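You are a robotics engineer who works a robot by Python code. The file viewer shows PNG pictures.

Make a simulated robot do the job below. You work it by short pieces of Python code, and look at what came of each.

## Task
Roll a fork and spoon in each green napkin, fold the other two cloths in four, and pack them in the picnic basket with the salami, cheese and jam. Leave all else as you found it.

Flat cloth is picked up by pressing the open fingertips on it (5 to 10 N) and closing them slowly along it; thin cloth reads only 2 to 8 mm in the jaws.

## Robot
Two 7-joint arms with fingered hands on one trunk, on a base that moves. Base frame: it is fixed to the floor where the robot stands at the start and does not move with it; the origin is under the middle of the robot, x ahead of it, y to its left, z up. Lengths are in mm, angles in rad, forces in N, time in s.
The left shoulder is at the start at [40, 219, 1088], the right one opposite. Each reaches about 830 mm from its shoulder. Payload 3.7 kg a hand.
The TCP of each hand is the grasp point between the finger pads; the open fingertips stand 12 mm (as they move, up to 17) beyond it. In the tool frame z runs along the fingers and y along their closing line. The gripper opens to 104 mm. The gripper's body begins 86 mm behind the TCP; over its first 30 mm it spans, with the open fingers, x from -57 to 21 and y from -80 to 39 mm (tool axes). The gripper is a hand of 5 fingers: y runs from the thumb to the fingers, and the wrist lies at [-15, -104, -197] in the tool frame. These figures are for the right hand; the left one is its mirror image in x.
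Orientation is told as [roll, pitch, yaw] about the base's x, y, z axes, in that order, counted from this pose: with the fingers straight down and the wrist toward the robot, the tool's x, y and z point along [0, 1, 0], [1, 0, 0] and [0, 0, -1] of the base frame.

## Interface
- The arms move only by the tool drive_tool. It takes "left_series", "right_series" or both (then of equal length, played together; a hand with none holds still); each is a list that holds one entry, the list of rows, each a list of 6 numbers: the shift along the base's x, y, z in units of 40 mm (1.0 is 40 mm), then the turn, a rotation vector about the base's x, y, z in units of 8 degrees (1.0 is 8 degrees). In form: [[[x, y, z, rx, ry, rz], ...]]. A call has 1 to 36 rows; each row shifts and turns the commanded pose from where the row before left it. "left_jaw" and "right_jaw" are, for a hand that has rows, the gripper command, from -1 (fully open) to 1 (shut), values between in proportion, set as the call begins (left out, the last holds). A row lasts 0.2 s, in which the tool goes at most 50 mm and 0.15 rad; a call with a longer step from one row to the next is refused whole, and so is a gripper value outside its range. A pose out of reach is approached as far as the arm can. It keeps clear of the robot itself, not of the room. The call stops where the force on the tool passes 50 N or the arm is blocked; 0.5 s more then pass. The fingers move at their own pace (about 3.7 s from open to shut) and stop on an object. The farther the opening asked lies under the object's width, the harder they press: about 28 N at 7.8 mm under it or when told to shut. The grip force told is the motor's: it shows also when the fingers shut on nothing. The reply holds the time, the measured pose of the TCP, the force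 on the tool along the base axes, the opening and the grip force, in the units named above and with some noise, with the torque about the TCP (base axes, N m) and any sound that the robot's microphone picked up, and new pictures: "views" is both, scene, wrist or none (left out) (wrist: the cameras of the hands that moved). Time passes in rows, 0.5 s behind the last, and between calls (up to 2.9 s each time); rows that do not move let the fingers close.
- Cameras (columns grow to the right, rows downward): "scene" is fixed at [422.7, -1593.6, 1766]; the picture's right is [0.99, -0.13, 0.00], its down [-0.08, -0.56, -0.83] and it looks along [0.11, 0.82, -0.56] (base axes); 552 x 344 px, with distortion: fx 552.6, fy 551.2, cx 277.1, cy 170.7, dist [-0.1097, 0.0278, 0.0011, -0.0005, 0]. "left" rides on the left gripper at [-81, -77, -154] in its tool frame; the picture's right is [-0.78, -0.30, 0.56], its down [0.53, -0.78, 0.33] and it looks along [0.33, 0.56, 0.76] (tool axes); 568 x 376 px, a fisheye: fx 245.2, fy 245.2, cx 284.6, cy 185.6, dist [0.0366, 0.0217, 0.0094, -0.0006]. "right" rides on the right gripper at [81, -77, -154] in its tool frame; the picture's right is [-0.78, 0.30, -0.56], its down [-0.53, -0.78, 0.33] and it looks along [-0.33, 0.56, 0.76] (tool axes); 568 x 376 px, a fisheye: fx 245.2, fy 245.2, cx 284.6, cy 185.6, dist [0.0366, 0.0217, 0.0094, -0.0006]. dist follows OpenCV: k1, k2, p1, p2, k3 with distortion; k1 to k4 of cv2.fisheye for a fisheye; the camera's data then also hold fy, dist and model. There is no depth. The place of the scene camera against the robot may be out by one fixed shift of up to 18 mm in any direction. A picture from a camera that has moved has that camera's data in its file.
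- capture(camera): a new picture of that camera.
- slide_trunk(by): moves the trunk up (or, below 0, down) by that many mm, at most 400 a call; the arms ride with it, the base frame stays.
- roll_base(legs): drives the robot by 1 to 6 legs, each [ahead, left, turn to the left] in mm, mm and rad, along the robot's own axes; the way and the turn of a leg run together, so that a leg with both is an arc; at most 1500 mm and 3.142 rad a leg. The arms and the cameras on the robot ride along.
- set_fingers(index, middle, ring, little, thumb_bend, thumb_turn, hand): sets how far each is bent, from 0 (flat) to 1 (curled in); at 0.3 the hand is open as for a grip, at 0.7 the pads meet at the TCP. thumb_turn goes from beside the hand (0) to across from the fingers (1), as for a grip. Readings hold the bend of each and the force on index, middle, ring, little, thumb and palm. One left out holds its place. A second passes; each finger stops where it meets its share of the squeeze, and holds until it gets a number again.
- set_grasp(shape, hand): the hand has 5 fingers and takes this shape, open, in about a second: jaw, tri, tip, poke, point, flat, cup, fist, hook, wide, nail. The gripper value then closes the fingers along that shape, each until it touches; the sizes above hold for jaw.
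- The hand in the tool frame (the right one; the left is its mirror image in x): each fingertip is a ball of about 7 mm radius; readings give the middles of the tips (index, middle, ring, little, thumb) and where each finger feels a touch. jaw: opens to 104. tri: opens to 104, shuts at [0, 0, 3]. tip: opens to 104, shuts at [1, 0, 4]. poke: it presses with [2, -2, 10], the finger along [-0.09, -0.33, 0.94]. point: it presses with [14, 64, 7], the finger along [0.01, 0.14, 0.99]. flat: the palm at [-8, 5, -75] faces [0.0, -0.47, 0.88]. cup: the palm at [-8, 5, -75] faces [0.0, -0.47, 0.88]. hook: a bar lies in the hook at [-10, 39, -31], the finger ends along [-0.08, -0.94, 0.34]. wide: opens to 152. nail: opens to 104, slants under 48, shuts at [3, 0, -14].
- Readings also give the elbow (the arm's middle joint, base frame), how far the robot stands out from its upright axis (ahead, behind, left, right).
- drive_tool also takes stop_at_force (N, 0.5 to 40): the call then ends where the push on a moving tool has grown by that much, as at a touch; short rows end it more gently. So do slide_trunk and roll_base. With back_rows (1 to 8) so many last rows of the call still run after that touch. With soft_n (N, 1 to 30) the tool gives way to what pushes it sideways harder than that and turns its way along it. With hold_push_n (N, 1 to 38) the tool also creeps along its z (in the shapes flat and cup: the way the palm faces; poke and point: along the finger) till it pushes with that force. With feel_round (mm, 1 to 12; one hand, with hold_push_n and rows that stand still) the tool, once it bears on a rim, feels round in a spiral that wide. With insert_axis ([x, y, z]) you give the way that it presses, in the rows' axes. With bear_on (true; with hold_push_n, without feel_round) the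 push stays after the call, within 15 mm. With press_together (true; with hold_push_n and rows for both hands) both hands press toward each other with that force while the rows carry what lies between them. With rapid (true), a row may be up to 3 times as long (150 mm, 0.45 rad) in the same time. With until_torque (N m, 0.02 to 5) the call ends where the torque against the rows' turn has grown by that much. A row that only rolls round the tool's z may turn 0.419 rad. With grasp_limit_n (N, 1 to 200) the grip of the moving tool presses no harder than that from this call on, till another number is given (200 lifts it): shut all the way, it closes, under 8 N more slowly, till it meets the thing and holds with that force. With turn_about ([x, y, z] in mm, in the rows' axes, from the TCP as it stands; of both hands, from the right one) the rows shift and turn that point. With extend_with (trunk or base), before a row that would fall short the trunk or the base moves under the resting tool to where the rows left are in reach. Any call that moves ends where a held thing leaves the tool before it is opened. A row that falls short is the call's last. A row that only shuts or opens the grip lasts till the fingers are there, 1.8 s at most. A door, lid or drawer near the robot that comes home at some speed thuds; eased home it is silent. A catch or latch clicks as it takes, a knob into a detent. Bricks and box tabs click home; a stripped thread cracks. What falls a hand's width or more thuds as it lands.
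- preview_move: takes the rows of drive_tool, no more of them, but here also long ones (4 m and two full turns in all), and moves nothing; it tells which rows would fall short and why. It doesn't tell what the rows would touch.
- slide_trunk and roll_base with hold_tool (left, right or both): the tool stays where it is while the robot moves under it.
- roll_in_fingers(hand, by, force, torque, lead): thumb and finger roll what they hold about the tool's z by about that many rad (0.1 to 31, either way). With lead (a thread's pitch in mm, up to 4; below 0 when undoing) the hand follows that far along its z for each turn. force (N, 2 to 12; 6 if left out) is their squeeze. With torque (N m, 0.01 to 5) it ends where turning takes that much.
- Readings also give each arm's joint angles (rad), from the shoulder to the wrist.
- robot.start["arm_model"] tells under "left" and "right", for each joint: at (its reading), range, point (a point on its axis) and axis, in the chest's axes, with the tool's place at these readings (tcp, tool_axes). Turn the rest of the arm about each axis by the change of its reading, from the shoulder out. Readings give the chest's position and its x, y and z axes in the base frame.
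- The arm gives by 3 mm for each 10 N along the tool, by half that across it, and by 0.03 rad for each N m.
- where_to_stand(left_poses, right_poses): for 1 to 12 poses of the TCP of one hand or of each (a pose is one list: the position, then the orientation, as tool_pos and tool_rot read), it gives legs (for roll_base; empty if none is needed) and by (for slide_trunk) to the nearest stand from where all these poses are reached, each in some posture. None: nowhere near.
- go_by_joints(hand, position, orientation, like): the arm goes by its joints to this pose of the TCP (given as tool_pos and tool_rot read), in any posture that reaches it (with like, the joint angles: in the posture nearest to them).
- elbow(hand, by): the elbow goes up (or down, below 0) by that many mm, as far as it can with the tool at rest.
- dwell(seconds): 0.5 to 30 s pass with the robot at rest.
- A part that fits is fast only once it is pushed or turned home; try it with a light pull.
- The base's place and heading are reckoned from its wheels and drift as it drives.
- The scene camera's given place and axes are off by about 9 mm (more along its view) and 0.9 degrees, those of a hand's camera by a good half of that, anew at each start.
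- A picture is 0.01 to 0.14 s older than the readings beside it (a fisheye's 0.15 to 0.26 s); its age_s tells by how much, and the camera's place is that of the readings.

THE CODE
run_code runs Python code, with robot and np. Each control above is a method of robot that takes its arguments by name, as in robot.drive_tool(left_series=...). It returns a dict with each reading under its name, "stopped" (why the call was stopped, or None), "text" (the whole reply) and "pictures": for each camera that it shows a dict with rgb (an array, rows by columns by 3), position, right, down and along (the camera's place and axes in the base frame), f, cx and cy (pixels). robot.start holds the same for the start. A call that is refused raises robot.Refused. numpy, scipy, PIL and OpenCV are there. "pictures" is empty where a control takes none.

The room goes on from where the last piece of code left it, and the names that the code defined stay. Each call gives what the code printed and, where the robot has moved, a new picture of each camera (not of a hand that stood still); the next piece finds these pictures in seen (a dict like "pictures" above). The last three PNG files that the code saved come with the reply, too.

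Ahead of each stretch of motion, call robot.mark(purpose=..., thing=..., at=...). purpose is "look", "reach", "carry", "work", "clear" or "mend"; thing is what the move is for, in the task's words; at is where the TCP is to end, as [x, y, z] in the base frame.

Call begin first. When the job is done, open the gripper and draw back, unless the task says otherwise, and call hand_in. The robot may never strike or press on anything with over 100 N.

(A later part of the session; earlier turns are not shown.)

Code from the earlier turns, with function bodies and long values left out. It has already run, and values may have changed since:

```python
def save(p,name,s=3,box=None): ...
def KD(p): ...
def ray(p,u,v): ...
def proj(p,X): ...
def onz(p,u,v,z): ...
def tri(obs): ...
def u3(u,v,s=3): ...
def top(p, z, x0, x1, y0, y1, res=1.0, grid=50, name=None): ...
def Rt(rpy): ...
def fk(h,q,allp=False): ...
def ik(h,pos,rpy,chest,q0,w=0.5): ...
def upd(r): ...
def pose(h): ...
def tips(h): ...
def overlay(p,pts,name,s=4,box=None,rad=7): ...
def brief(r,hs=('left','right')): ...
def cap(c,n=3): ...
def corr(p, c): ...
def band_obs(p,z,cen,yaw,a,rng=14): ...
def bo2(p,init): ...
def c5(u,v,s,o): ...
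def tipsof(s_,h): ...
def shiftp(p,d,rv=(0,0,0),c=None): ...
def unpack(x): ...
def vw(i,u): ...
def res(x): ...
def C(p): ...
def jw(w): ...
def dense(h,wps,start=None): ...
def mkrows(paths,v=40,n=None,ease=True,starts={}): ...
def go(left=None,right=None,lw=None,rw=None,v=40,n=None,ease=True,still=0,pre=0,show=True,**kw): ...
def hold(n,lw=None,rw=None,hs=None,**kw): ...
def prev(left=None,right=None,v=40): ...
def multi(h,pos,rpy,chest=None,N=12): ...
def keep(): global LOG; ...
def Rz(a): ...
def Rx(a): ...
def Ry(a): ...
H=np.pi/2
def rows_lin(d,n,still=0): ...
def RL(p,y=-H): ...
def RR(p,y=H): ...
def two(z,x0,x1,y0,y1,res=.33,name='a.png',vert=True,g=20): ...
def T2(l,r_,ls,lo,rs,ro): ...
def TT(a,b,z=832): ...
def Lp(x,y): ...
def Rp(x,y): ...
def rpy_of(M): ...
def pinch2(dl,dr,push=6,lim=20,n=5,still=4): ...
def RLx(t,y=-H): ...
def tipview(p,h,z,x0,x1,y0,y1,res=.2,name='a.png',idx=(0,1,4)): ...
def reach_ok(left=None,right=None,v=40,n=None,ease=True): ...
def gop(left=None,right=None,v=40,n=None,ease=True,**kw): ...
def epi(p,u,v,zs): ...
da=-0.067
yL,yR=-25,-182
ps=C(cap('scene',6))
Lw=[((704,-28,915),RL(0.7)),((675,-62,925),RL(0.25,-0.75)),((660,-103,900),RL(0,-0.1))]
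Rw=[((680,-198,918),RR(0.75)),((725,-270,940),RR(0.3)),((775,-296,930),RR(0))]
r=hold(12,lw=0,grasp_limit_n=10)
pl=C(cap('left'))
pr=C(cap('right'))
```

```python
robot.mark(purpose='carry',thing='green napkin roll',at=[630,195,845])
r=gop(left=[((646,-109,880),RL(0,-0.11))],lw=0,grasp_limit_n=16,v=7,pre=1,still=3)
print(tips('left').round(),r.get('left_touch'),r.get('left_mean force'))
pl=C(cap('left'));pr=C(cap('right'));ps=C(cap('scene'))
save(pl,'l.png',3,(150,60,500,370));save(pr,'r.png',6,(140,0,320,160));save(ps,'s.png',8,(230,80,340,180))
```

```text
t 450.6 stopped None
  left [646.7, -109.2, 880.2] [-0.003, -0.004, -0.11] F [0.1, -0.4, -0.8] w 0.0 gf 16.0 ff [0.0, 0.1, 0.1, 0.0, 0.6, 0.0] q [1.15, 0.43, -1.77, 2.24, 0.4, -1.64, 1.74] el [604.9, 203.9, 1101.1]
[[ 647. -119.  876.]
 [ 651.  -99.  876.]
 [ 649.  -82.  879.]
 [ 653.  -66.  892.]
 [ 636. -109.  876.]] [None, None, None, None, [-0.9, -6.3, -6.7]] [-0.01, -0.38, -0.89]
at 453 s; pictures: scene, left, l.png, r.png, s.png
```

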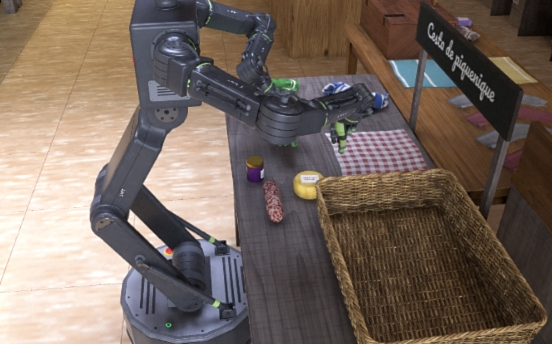

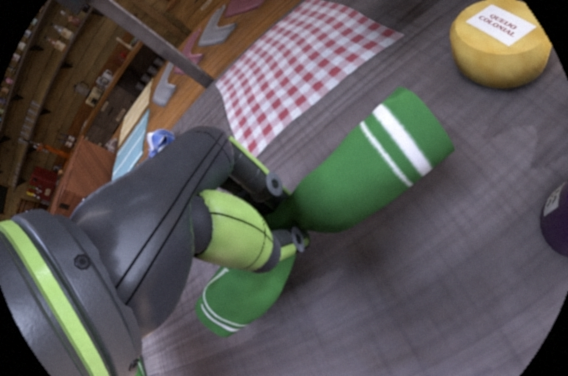

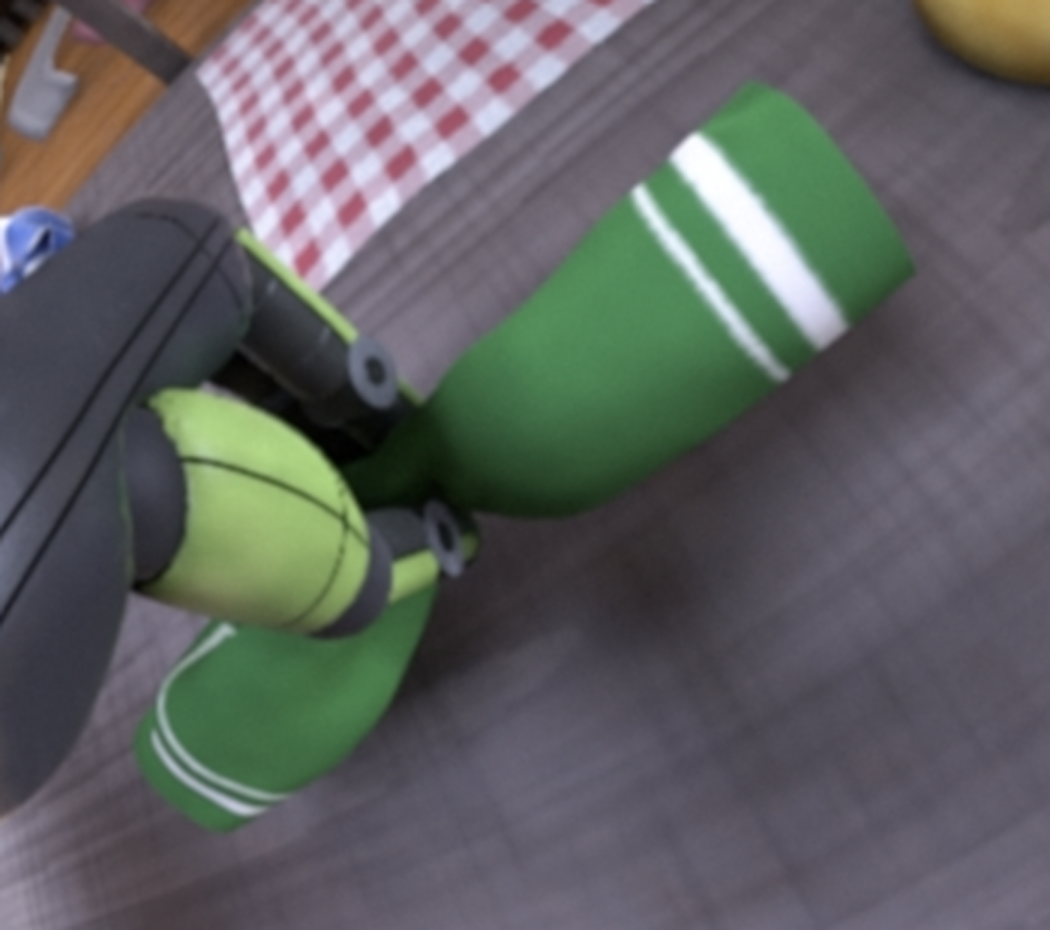

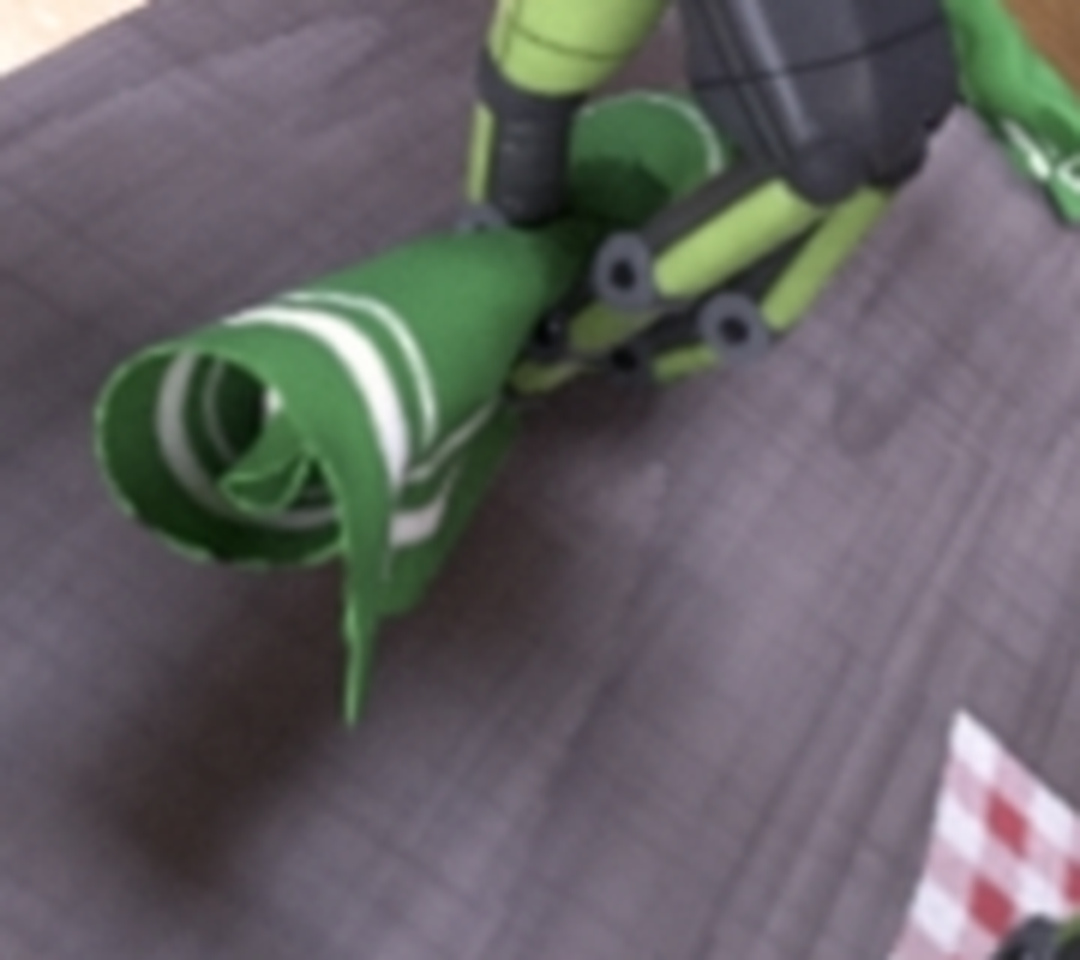

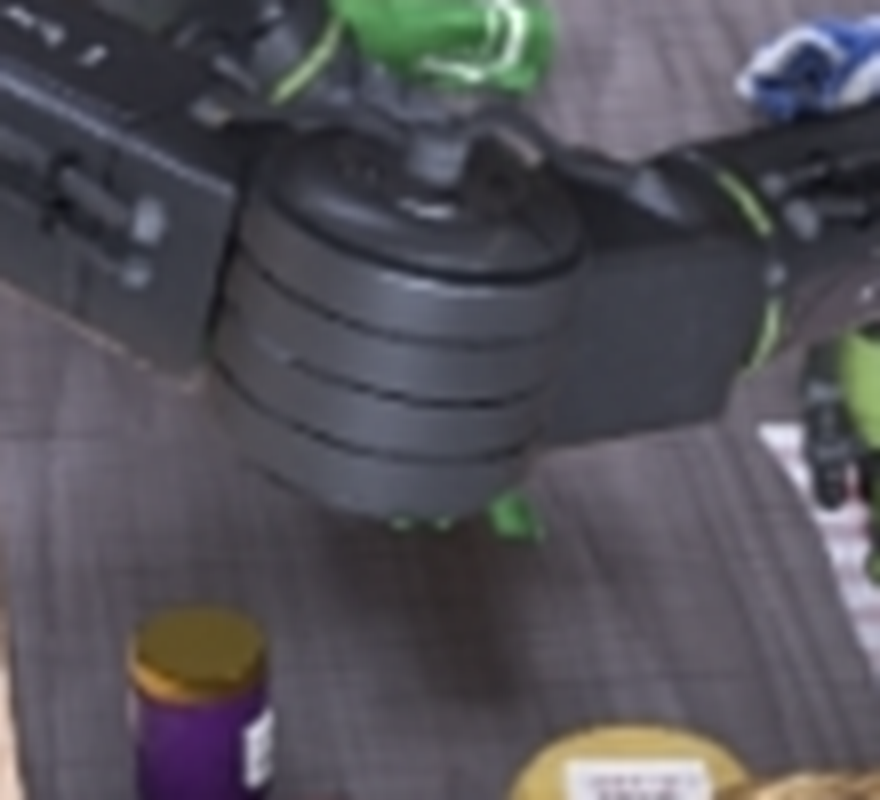

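```python
Lw=[((646,-70,895),RL(0,-0.25)),((640,80,900),RL(0,-0.95)),((635,222,893),RLx(0.12))]
r=gop(left=Lw,n=20)
pl=C(cap('left'));pr=C(cap('right'))
save(pl,'l.png',3,(150,60,500,370));save(pr,'r.png',8,(200,0,340,110))
```

```text
t 461.8 stopped None
  left [635.1, 222.1, 893.2] [0.0, 0.122, -1.571] F [-0.2, -0.2, -1.0] w 0.0 gf 16.1 ff [0.1, 0.0, 0.1, 0.0, 0.8, 0.0] q [1.62, 1.43, -2.04, 1.86, 2.01, -1.0, -1.39] el [396.7, 400.0, 1219.9]
at 462 s; pictures: scene, left, l.png, r.png
```

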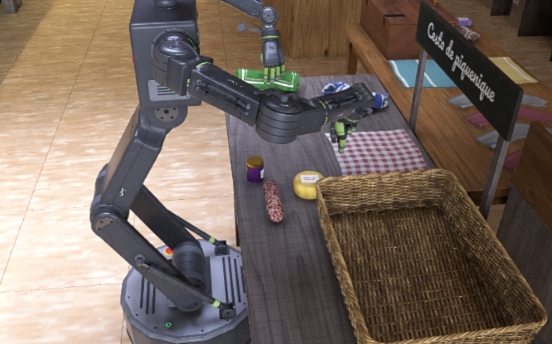

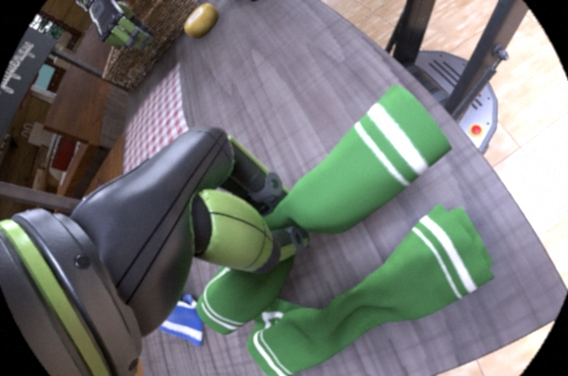

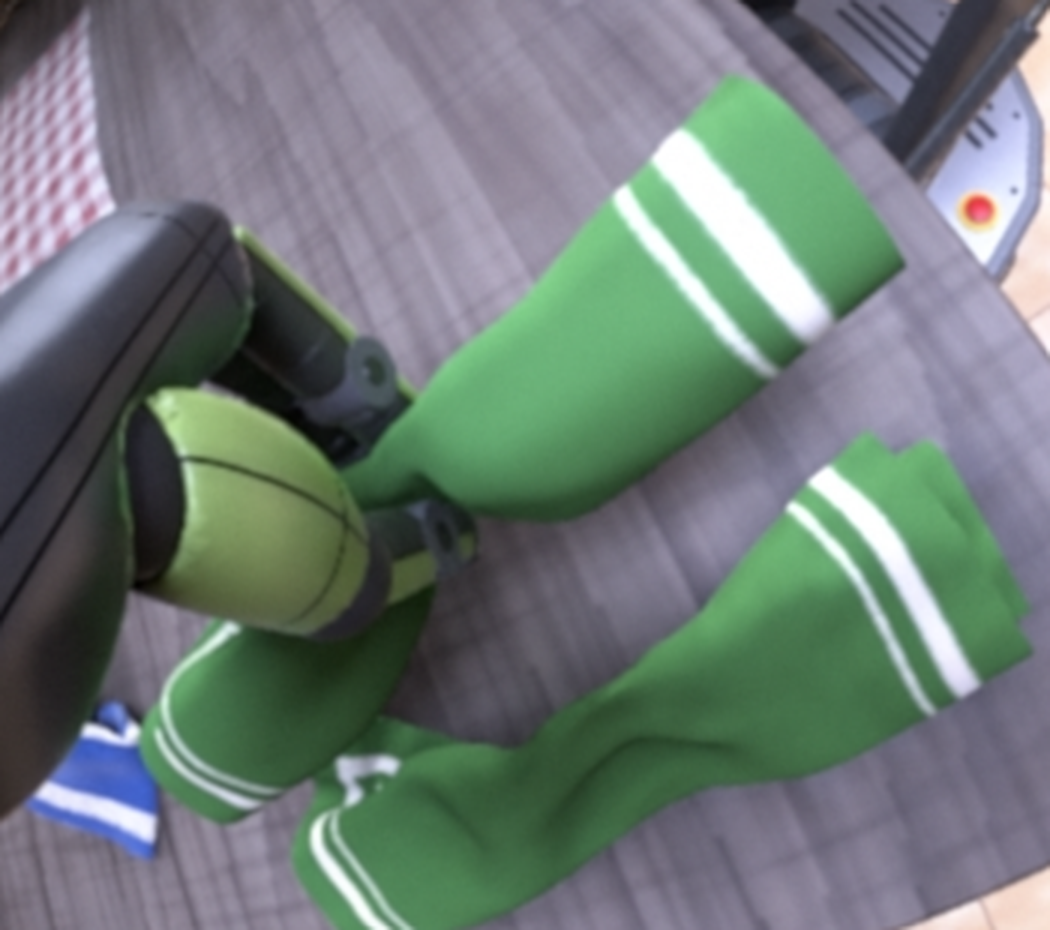

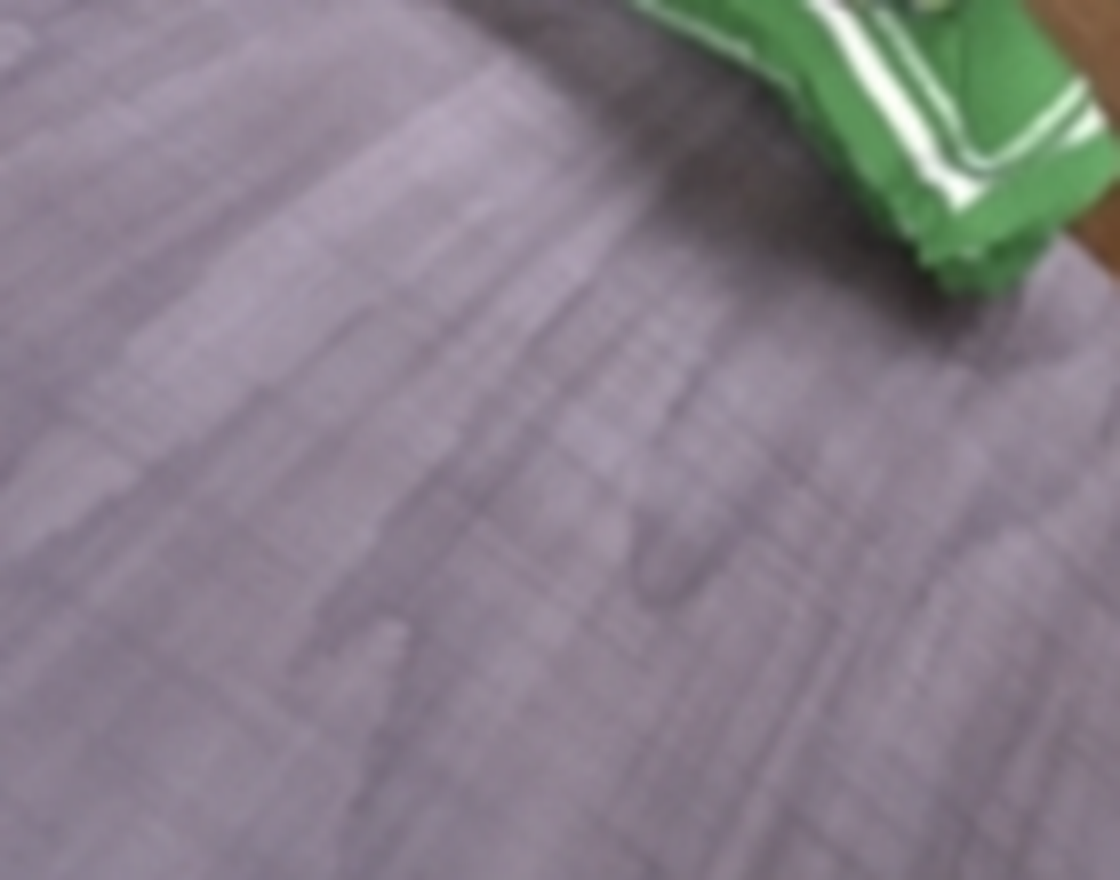

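```python
r=gop(left=[((635,214,874),RLx(0.3,-H-0.05)),((635,201,858),RLx(0.36,-H-0.05)),((635,186,848),RLx(0.36,-H-0.05)),((635,170,842),RLx(0.3,-H-0.05))],v=9,still=1)
robot.mark(purpose='clear',thing='green napkin roll',at=[660,120,925])
r=hold(7,lw=50)
r=gop(left=[((635,166,872),RLx(0.25)),((665,130,925),RL(0))],v=20)
pl=C(cap('left'));pr=C(cap('right'));ps=C(cap('scene'))
save(pl,'l.png',3,(150,60,550,376));top(pl,834,490,790,110,370,0.33,20,name='a.png');save(ps,'s.png',8,(210,50,330,130))
```

```text
t 465.6 stopped None
  left [634.9, 169.7, 841.8] [-0.009, 0.3, -1.616] F [-0.3, 0.2, -0.8] w 0.0 gf 16.0 ff [0.1, 0.0, 0.0, 0.1, 0.8, 0.0] q [1.56, 1.2, -2.13, 1.96, 1.66, -0.83, -1.0] el [465.1, 379.0, 1214.1]
t 468.2 stopped None
  left [634.8, 169.2, 842.5] [-0.009, 0.3, -1.616] F [0.5, -0.4, 1.6] w 49.4 gf 0.1 ff [1.6, 0.0, 0.0, 0.0, 0.1, 0.0] q [1.56, 1.2, -2.13, 1.96, 1.67, -0.83, -1.0] el [465.1, 379.0, 1214.1]
t 470.3 stopped None
  left [664.8, 130.5, 924.0] [0.002, 0.002, -1.58] F [0.3, -0.3, -0.1] w 49.2 gf 0.0 ff [0.1, 0.0, 0.0, 0.0, 0.1, 0.1] q [1.62, 1.26, -1.99, 1.91, 2.11, -0.91, -1.25] el [448.2, 386.0, 1225.0]
at 470 s; pictures: scene, left, l.png, a.png, s.png
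```

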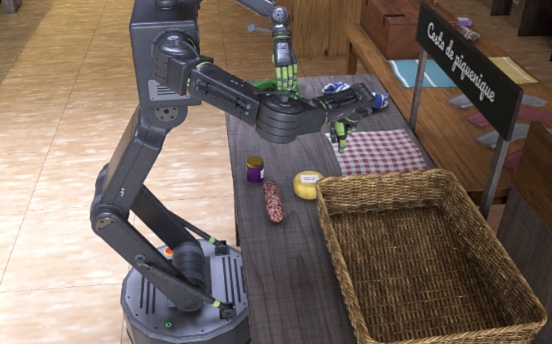

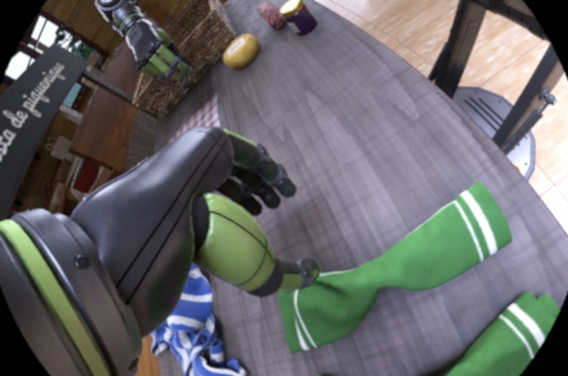

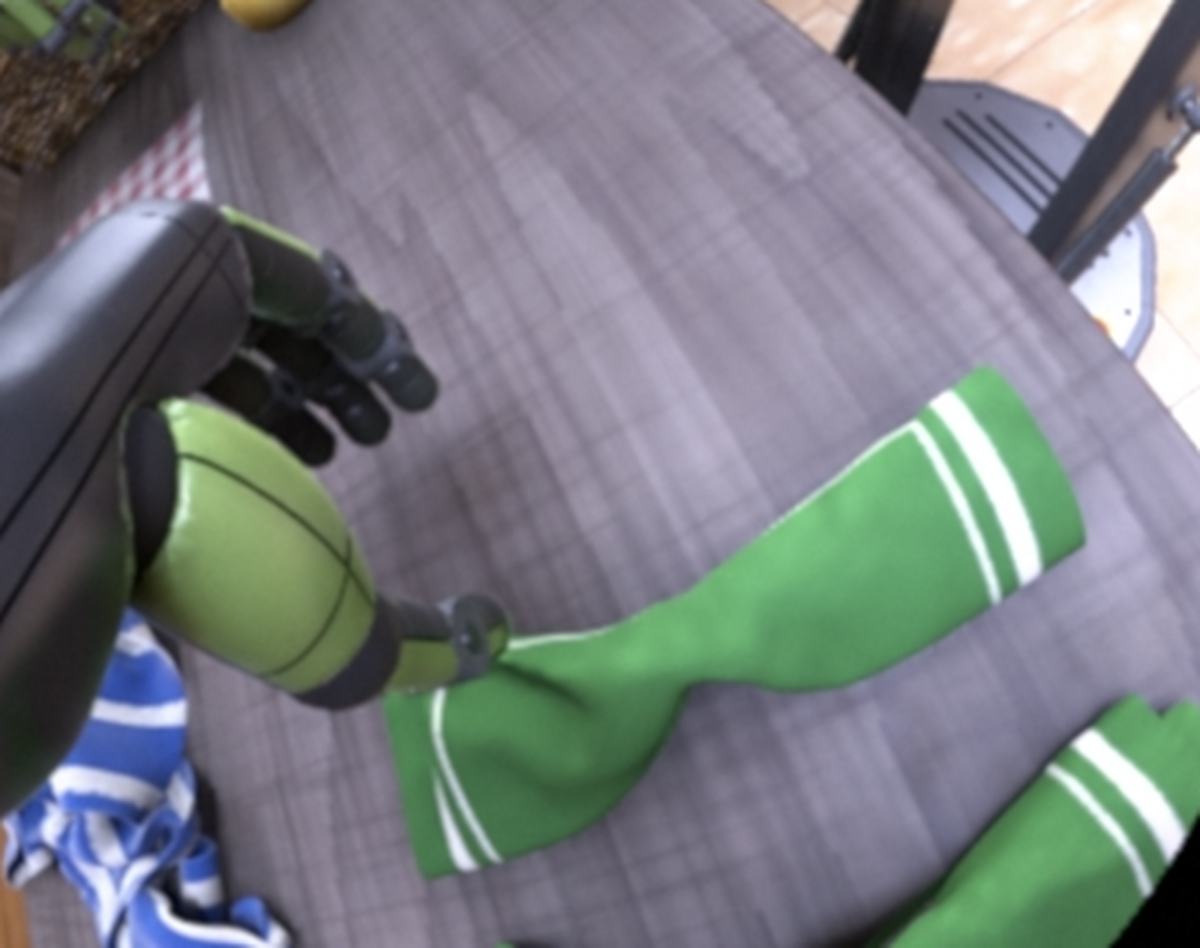

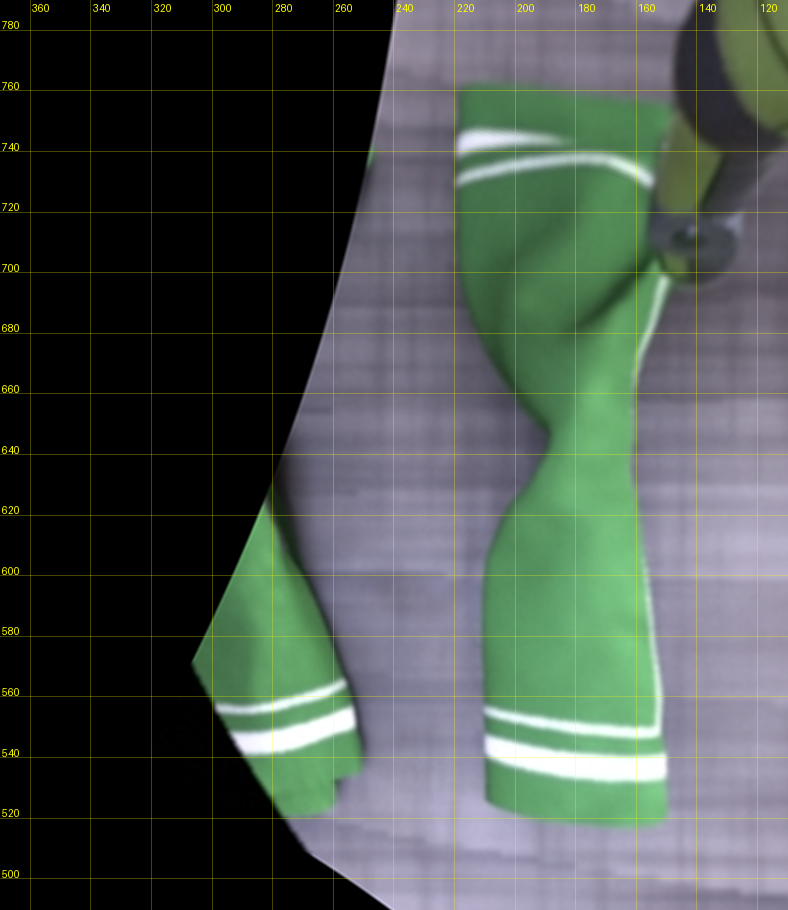

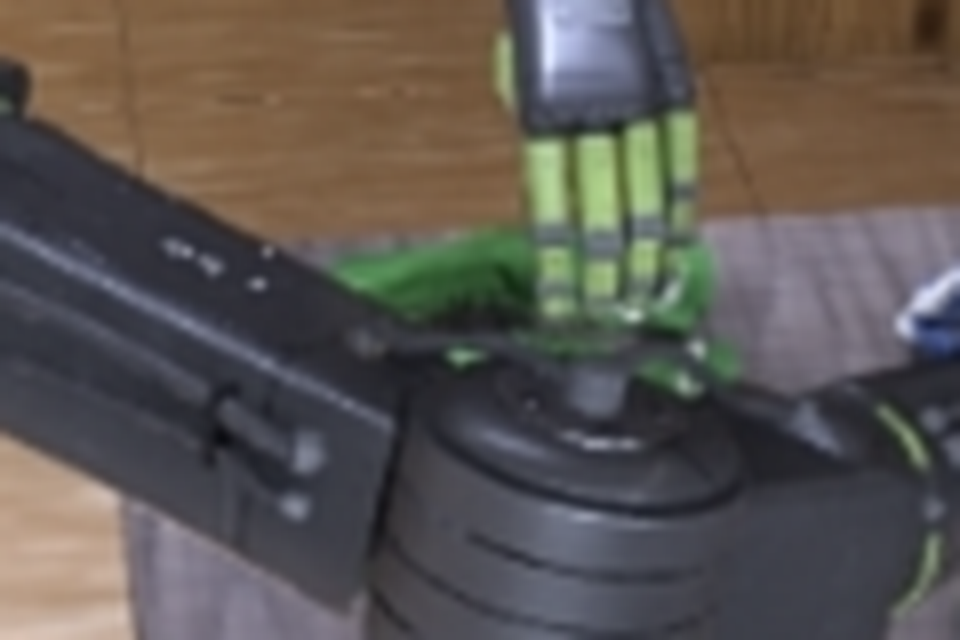

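```python
keep()
Lw=[((760,50,945),RL(0,-1.0)),((880,-60,935),RL(0,-0.2)),((925,-77,895),RL(0,0))]
Rw=[((815,-305,945),RR(0,1.0)),((890,-308,935),RR(0,0.2)),((925,-304,895),RR(0,0))]
print(reach_ok(Lw,Rw,v=45))
def both(path,yl_,yr_): return [((x,yl_,z),RL(t,0)) for x,z,t in path],[((x,yr_,z),RR(t,0)) for x,z,t in path]
a,b=both([(927,836,0),(900,960,-0.1),(800,950,-0.3),(690,858,-0.8)],-77,-304)
print(reach_ok(Lw+a,Rw+b,v=60))
top(C(cap('scene',6)),822,740,1100,-380,0,0.5,20,name='a.png')
```

```text
True
True
at 470 s; pictures: scene, a.png
```

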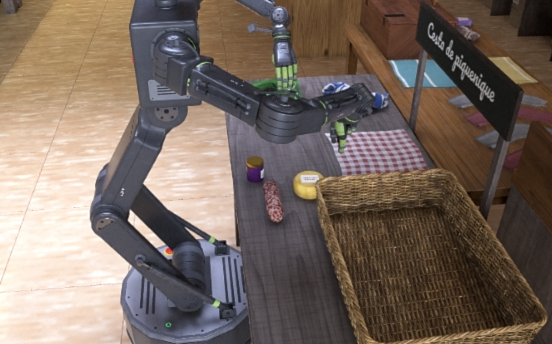

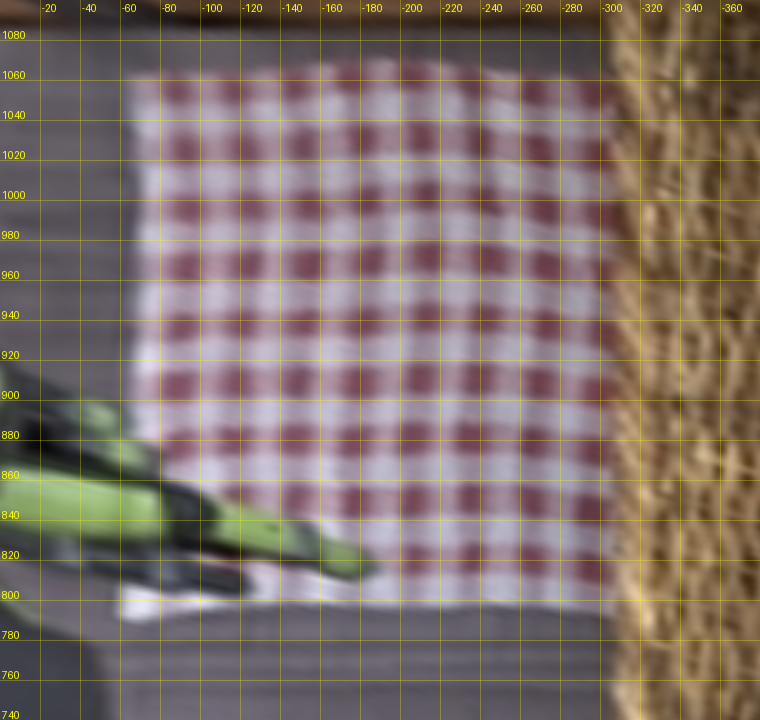

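```python
robot.mark(purpose='reach',thing='checked cloth',at=[928,-85,836])
Lw=[((760,50,945),RL(0,-1.0)),((880,-55,935),RL(0,-0.25)),((925,-80,895),RL(0,-0.05))]
Rw=[((815,-305,945),RR(0,1.0)),((890,-310,935),RR(0,0.25)),((925,-306,895),RR(0,0.05))]
r=gop(left=Lw,right=Rw,lw=100,rw=62,v=45)
r=upd(robot.set_grasp(shape='tri',hand='left'))
pl=C(cap('left'));pr=C(cap('right'))
two(822,760,1100,-370,-20,0.5,vert=False)
```

```text
t 474.0 stopped None
  left [926.1, -80.4, 894.8] [-0.003, -0.003, -0.047] F [0.1, -0.5, -0.1] w 95.6 gf 0.1 ff [0.1, 0.0, 0.0, 0.0, 0.0, 0.0] q [1.55, 0.25, -2.01, 1.24, 1.0, -0.84, 1.32] el [648.1, 149.1, 1213.0]
  right [925.5, -306.8, 894.8] [-0.003, 0.0, 0.052] F [-0.2, 0.3, -0.1] w 59.6 gf 0.1 ff [0.0, 0.0, 0.0, 0.1, 0.1, 0.0] q [1.44, 0.6, -1.81, 1.38, 0.93, -0.84, 1.06] el [611.0, -511.2, 1188.1]
at 475 s; pictures: scene, right, left, a.png
```

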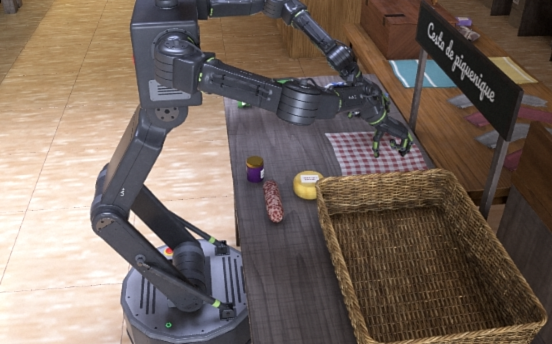

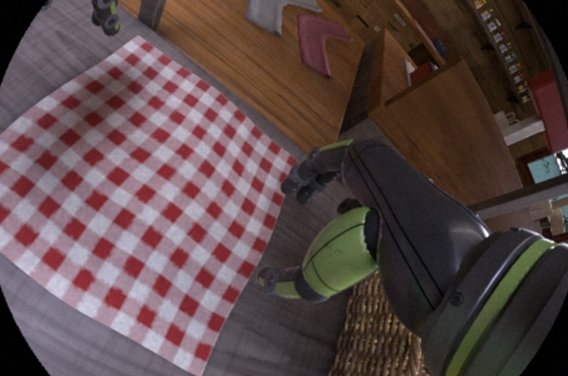

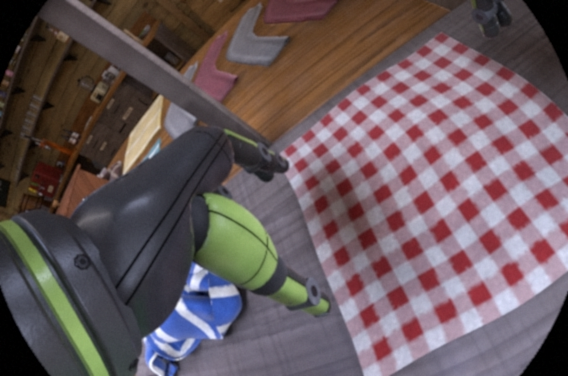

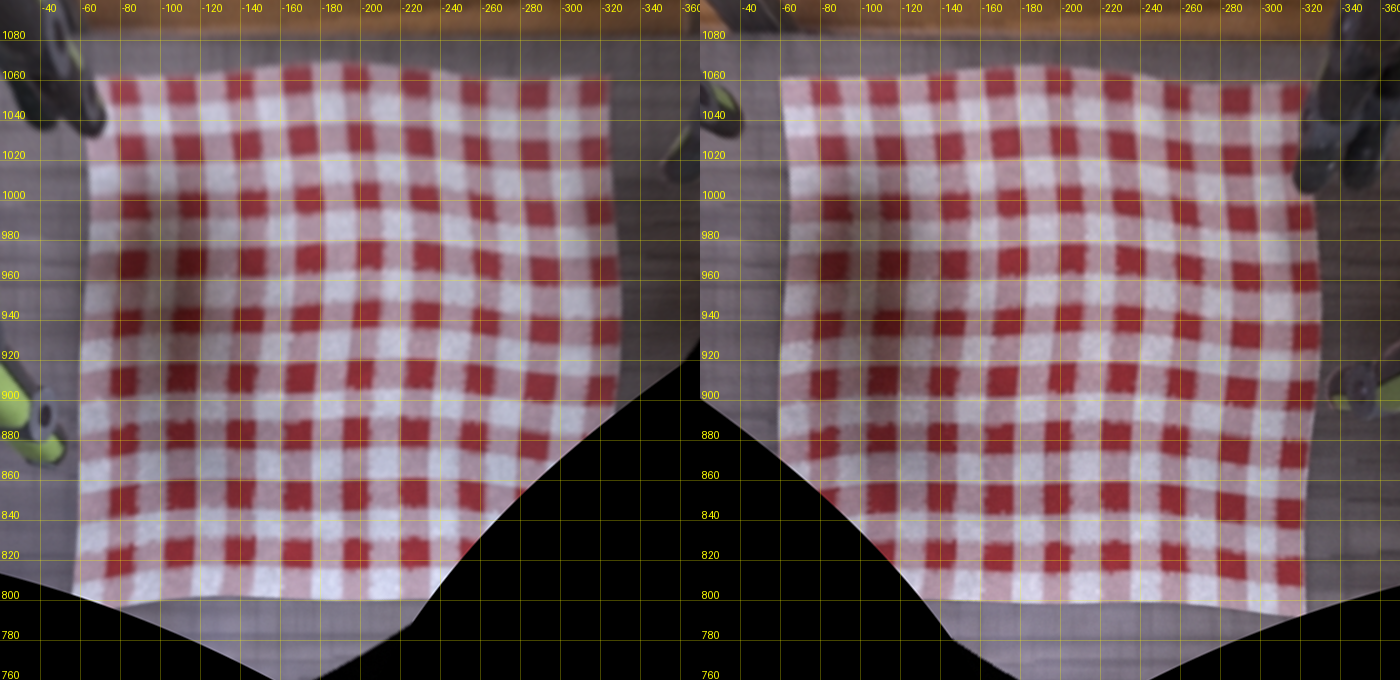

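```python
r=gop(left=[((930,-84,865),RL(0,-0.04)),((930,-84,837),RL(0,-0.04))],right=[((926.5,-306,865),RR(0,0.02)),((926.5,-306,837),RR(0,0.02))],lw=60,rw=60,v=10,still=1)
print(tips('left').round(1)[[0,1,4]],tips('right').round(1)[[0,1,4]])
robot.mark(purpose='work',thing='checked cloth',at=[925,-84,960])
r=pinch2([0,0,0],[0,0,0],push=7,n=10,still=4)
pl=C(cap('left'));pr=C(cap('right'))
two(822,760,1100,-370,-20,0.5,vert=False)
```

```text
t 477.7 stopped None
  left [929.4, -83.2, 836.8] [-0.002, 0.0, -0.039] F [-0.1, -0.5, 0.2] w 60.0 gf 0.0 ff [0.0, 0.0, 0.0, 0.0, 0.0, 0.1] q [1.42, 0.18, -2.01, 1.09, 0.94, -0.77, 1.32] el [646.9, 130.0, 1172.2]
  right [926.4, -306.0, 837.1] [-0.002, 0.004, 0.017] F [-0.3, 0.4, 0.1] w 59.4 gf 0.0 ff [0.1, 0.0, 0.0, 0.0, 0.1, 0.0] q [1.33, 0.54, -1.8, 1.26, 0.84, -0.77, 1.13] el [613.0, -495.0, 1154.1]
[[966.4 -92.8 833.1]
 [967.  -76.  832.7]
 [891.  -82.4 833.5]] [[ 963.1 -295.9  833.6]
 [ 963.7 -312.6  834.1]
 [ 889.  -306.9  834. ]]
t 479.0 stopped None
  left [929.5, -83.2, 833.0] [-0.002, -0.004, -0.038] F [0.7, -0.6, 6.3] w 60.0 gf 0.0 ff [0.0, 0.0, 0.0, 0.0, 0.0, 0.0] q [1.41, 0.18, -2.01, 1.07, 0.93, -0.76, 1.32] el [646.1, 127.9, 1167.0]
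  right [926.8, -305.5, 829.6] [0.0, 0.002, 0.016] F [-1.3, -0.1, 8.3] w 59.2 gf 0.1 ff [0.0, 0.0, 0.0, 0.1, 0.1, 0.1] q [1.31, 0.52, -1.8, 1.23, 0.83, -0.76, 1.12] el [613.1, -491.0, 1149.0]
t 484.7 stopped None
  left [928.8, -84.3, 833.2] [-0.005, -0.002, -0.04] F [0.0, -2.0, 6.8] w 0.0 gf 20.2 ff [0.1, 0.1, 0.0, 0.0, 0.0, 0.0] q [1.4, 0.18, -2.01, 1.07, 0.93, -0.76, 1.32] el [646.1, 127.9, 1167.0]
  right [926.6, -304.2, 828.8] [0.003, 0.002, 0.019] F [-1.5, 1.4, 7.2] w 0.0 gf 19.7 ff [0.0, 0.0, 0.0, 0.0, 0.0, 0.1] q [1.3, 0.52, -1.8, 1.23, 0.83, -0.75, 1.12] el [613.0, -491.0, 1147.1]
at 485 s; pictures: scene, right, left, a.png
```

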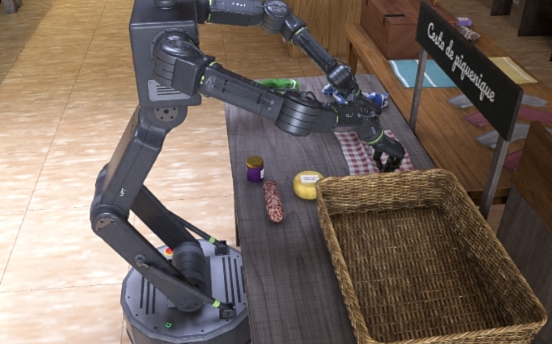

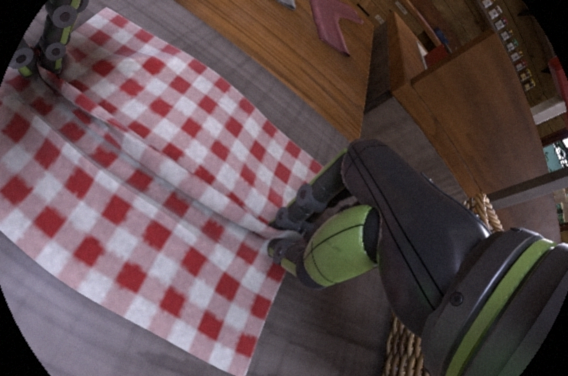

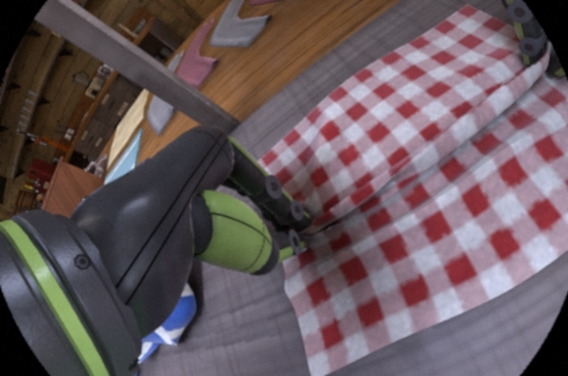

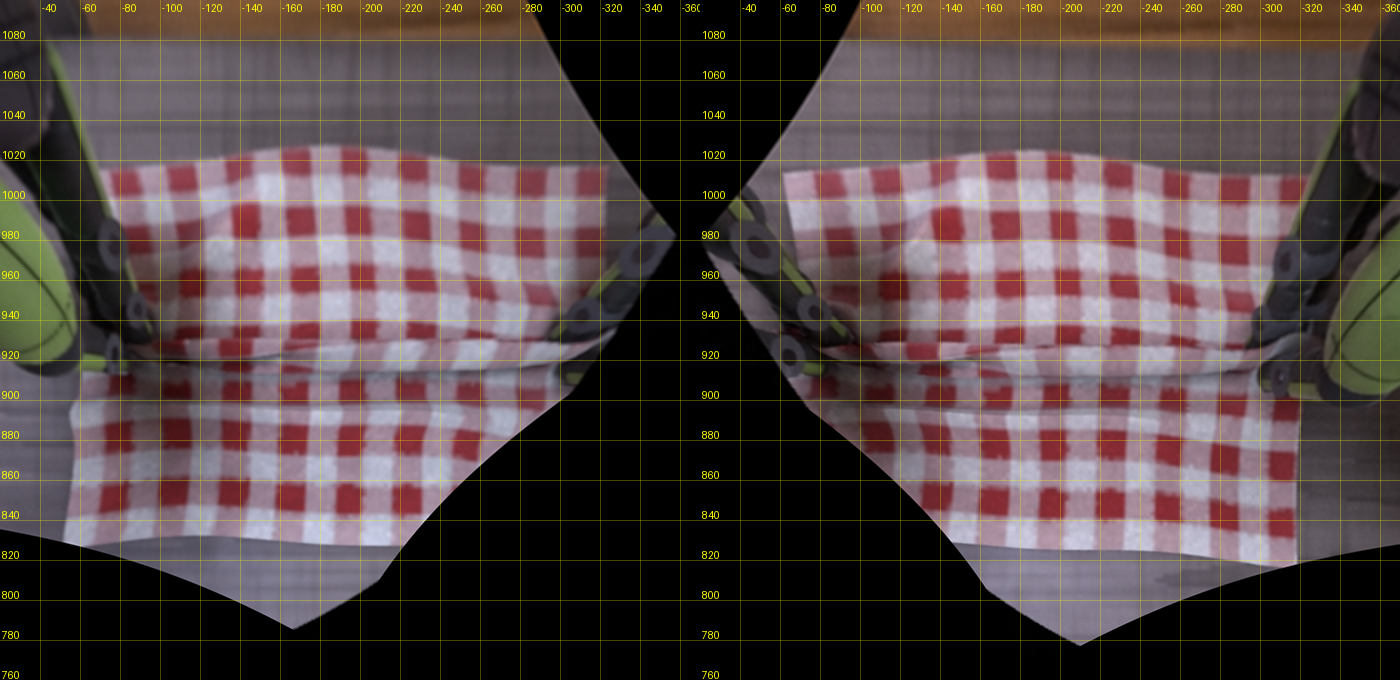

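```python
r=gop(left=[((929,-83,880),RL(0,-0.04)),((929,-60,930),RL(0,-0.04)),((929,-20,955),RL(0,-0.04))],right=[((926.5,-305,877),RR(0,0.02)),((926.5,-282,927),RR(0,0.02)),((926.5,-242,952),RR(0,0.02))],v=16,still=2)
pl=C(cap('left'));pr=C(cap('right'));ps=C(cap('scene',6))
save(pl,'l.png',2);save(pr,'r.png',2);save(ps,'s.png',8,(320,70,440,190))
```

```text
t 487.9 stopped None
  left [929.6, -19.8, 950.9] [0.004, 0.0, -0.039] F [0.2, -3.5, -0.2] w 0.0 gf 19.8 ff [0.1, 0.0, 0.1, 0.0, 0.0, 0.0] q [1.64, 0.43, -1.94, 1.37, 1.08, -0.9, 1.17] el [631.9, 205.0, 1240.0]
  right [925.7, -242.3, 948.6] [0.002, 0.004, 0.021] F [-0.1, 3.4, -0.2] w 0.0 gf 20.4 ff [0.0, 0.1, 0.1, 0.0, 0.0, 0.0] q [1.5, 0.48, -1.72, 1.4, 0.95, -1.03, 1.12] el [628.9, -478.0, 1204.0]
at 488 s; pictures: scene, right, left, l.png, r.png, s.png
```

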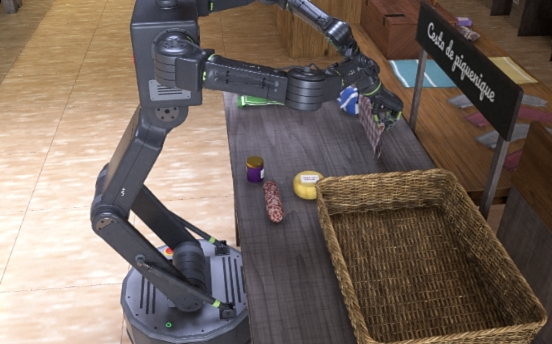

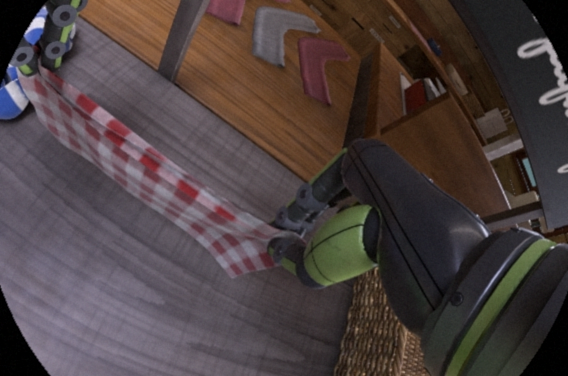

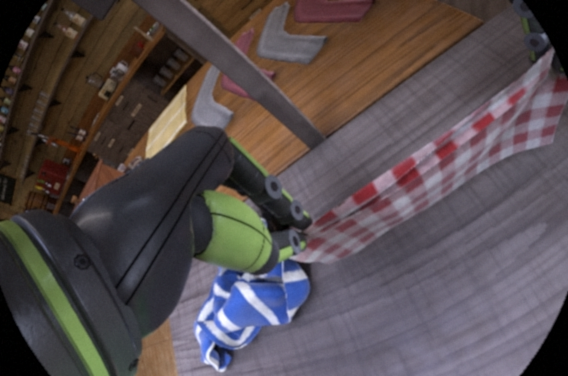

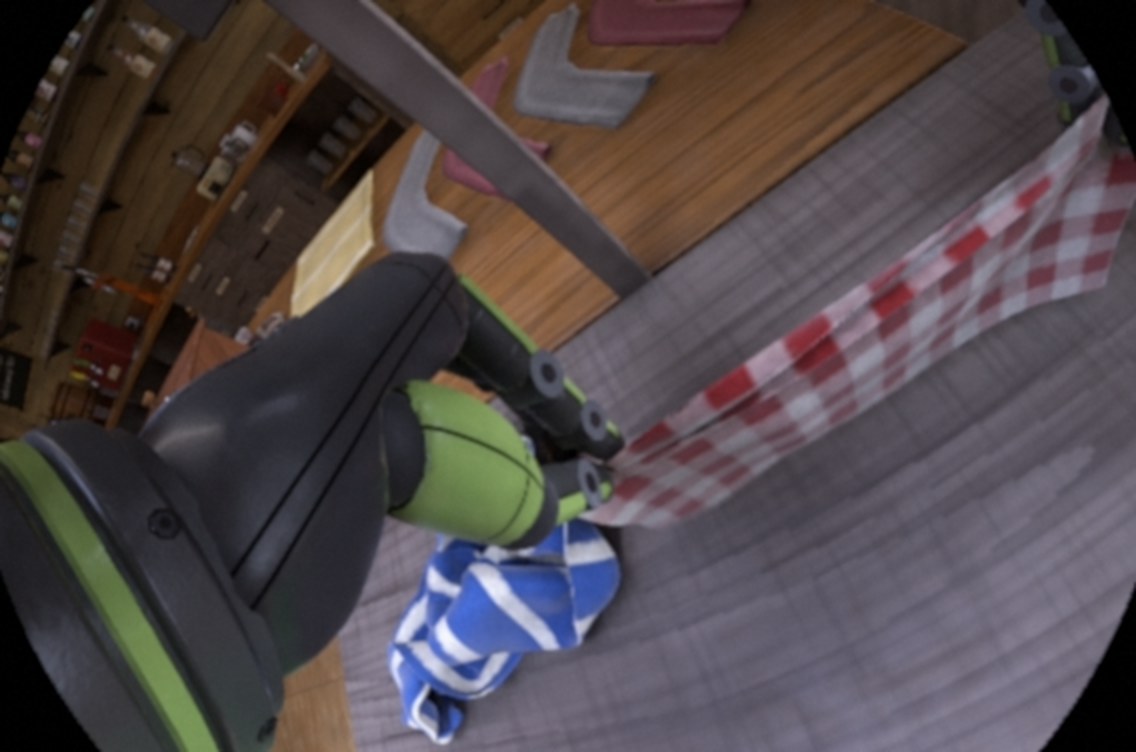

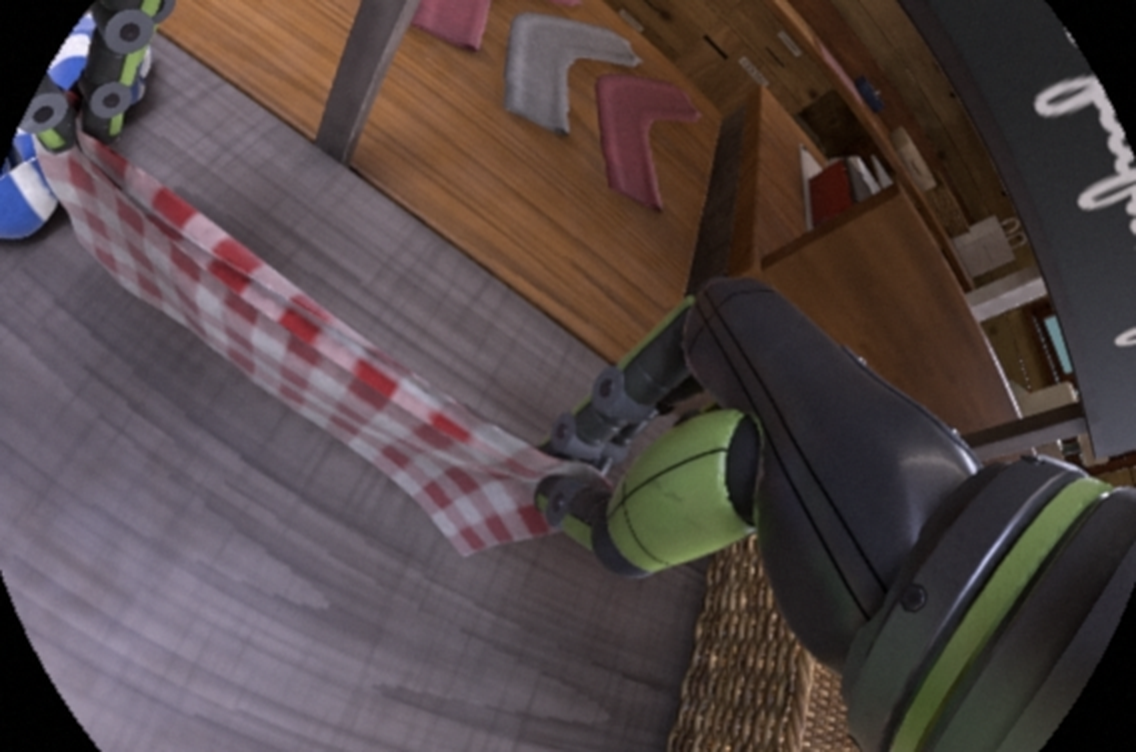

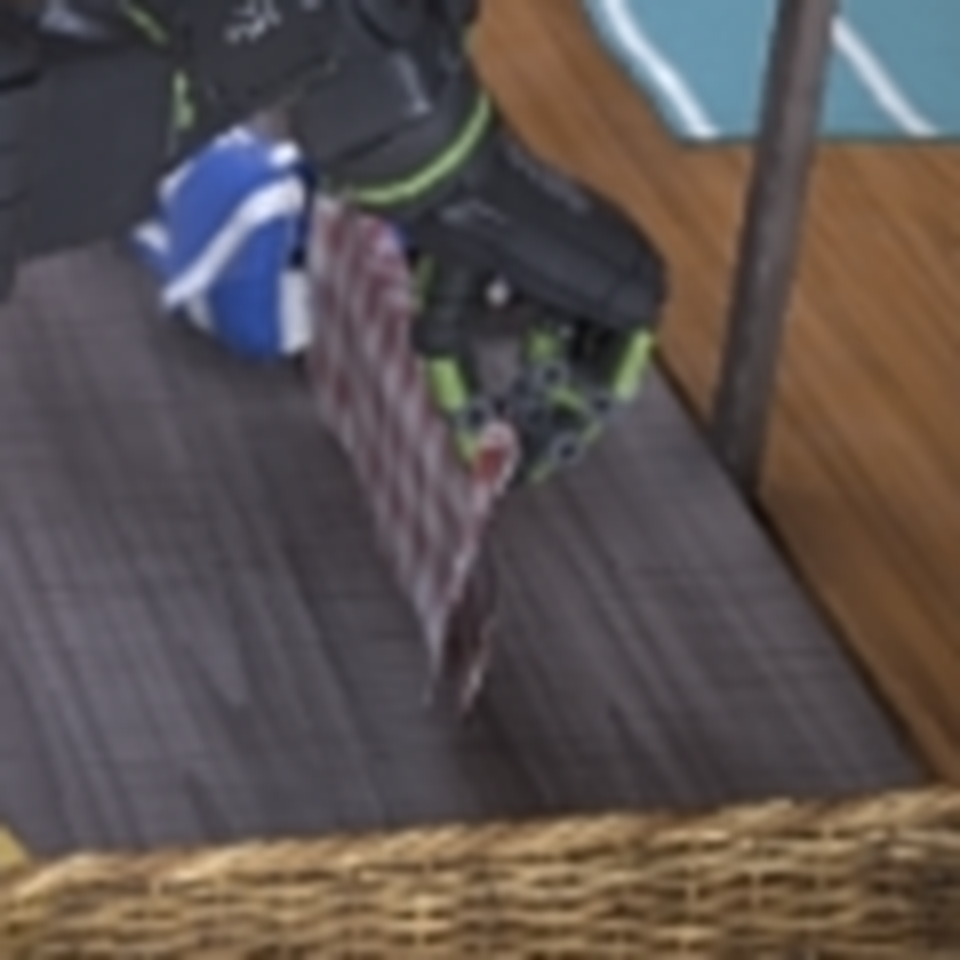

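```python
robot.mark(purpose='work',thing='checked cloth',at=[790,-21,848])
P=[(922,944,-0.25),(903,926,-0.42),(875,903,-0.5),(843,878,-0.55),(812,858,-0.6),(788,849,-0.6)]
r=gop(left=[((x+1.5,-22,z+1),RL(t,-0.04)) for x,z,t in P],right=[((x-1.5,-241,z-1),RR(t,0.02)) for x,z,t in P],v=15,still=1)
pl=C(cap('left'));pr=C(cap('right'));ps=C(cap('scene',6))
two(824,750,960,-300,40,0.4);save(ps,'s.png',8,(290,80,410,190))
```

```text
t 493.6 stopped None
  left [789.7, -20.4, 849.5] [0.024, -0.591, -0.045] F [-0.2, -1.9, -0.1] w 0.0 gf 19.8 ff [0.0, 0.0, 0.0, 0.0, 0.0, 0.0] q [1.18, 0.57, -2.1, 1.92, -0.35, -1.43, 2.05] el [587.1, 246.9, 1112.0]
  right [786.8, -242.4, 847.7] [-0.021, -0.602, 0.021] F [0.0, 0.4, -1.0] w 0.0 gf 20.0 ff [0.1, 0.0, 0.0, 0.1, 0.0, 0.0] q [1.03, 0.62, -1.93, 1.93, -0.42, -1.42, 1.94] el [567.1, -519.1, 1083.2]
at 494 s; pictures: scene, right, left, a.png, s.png
```

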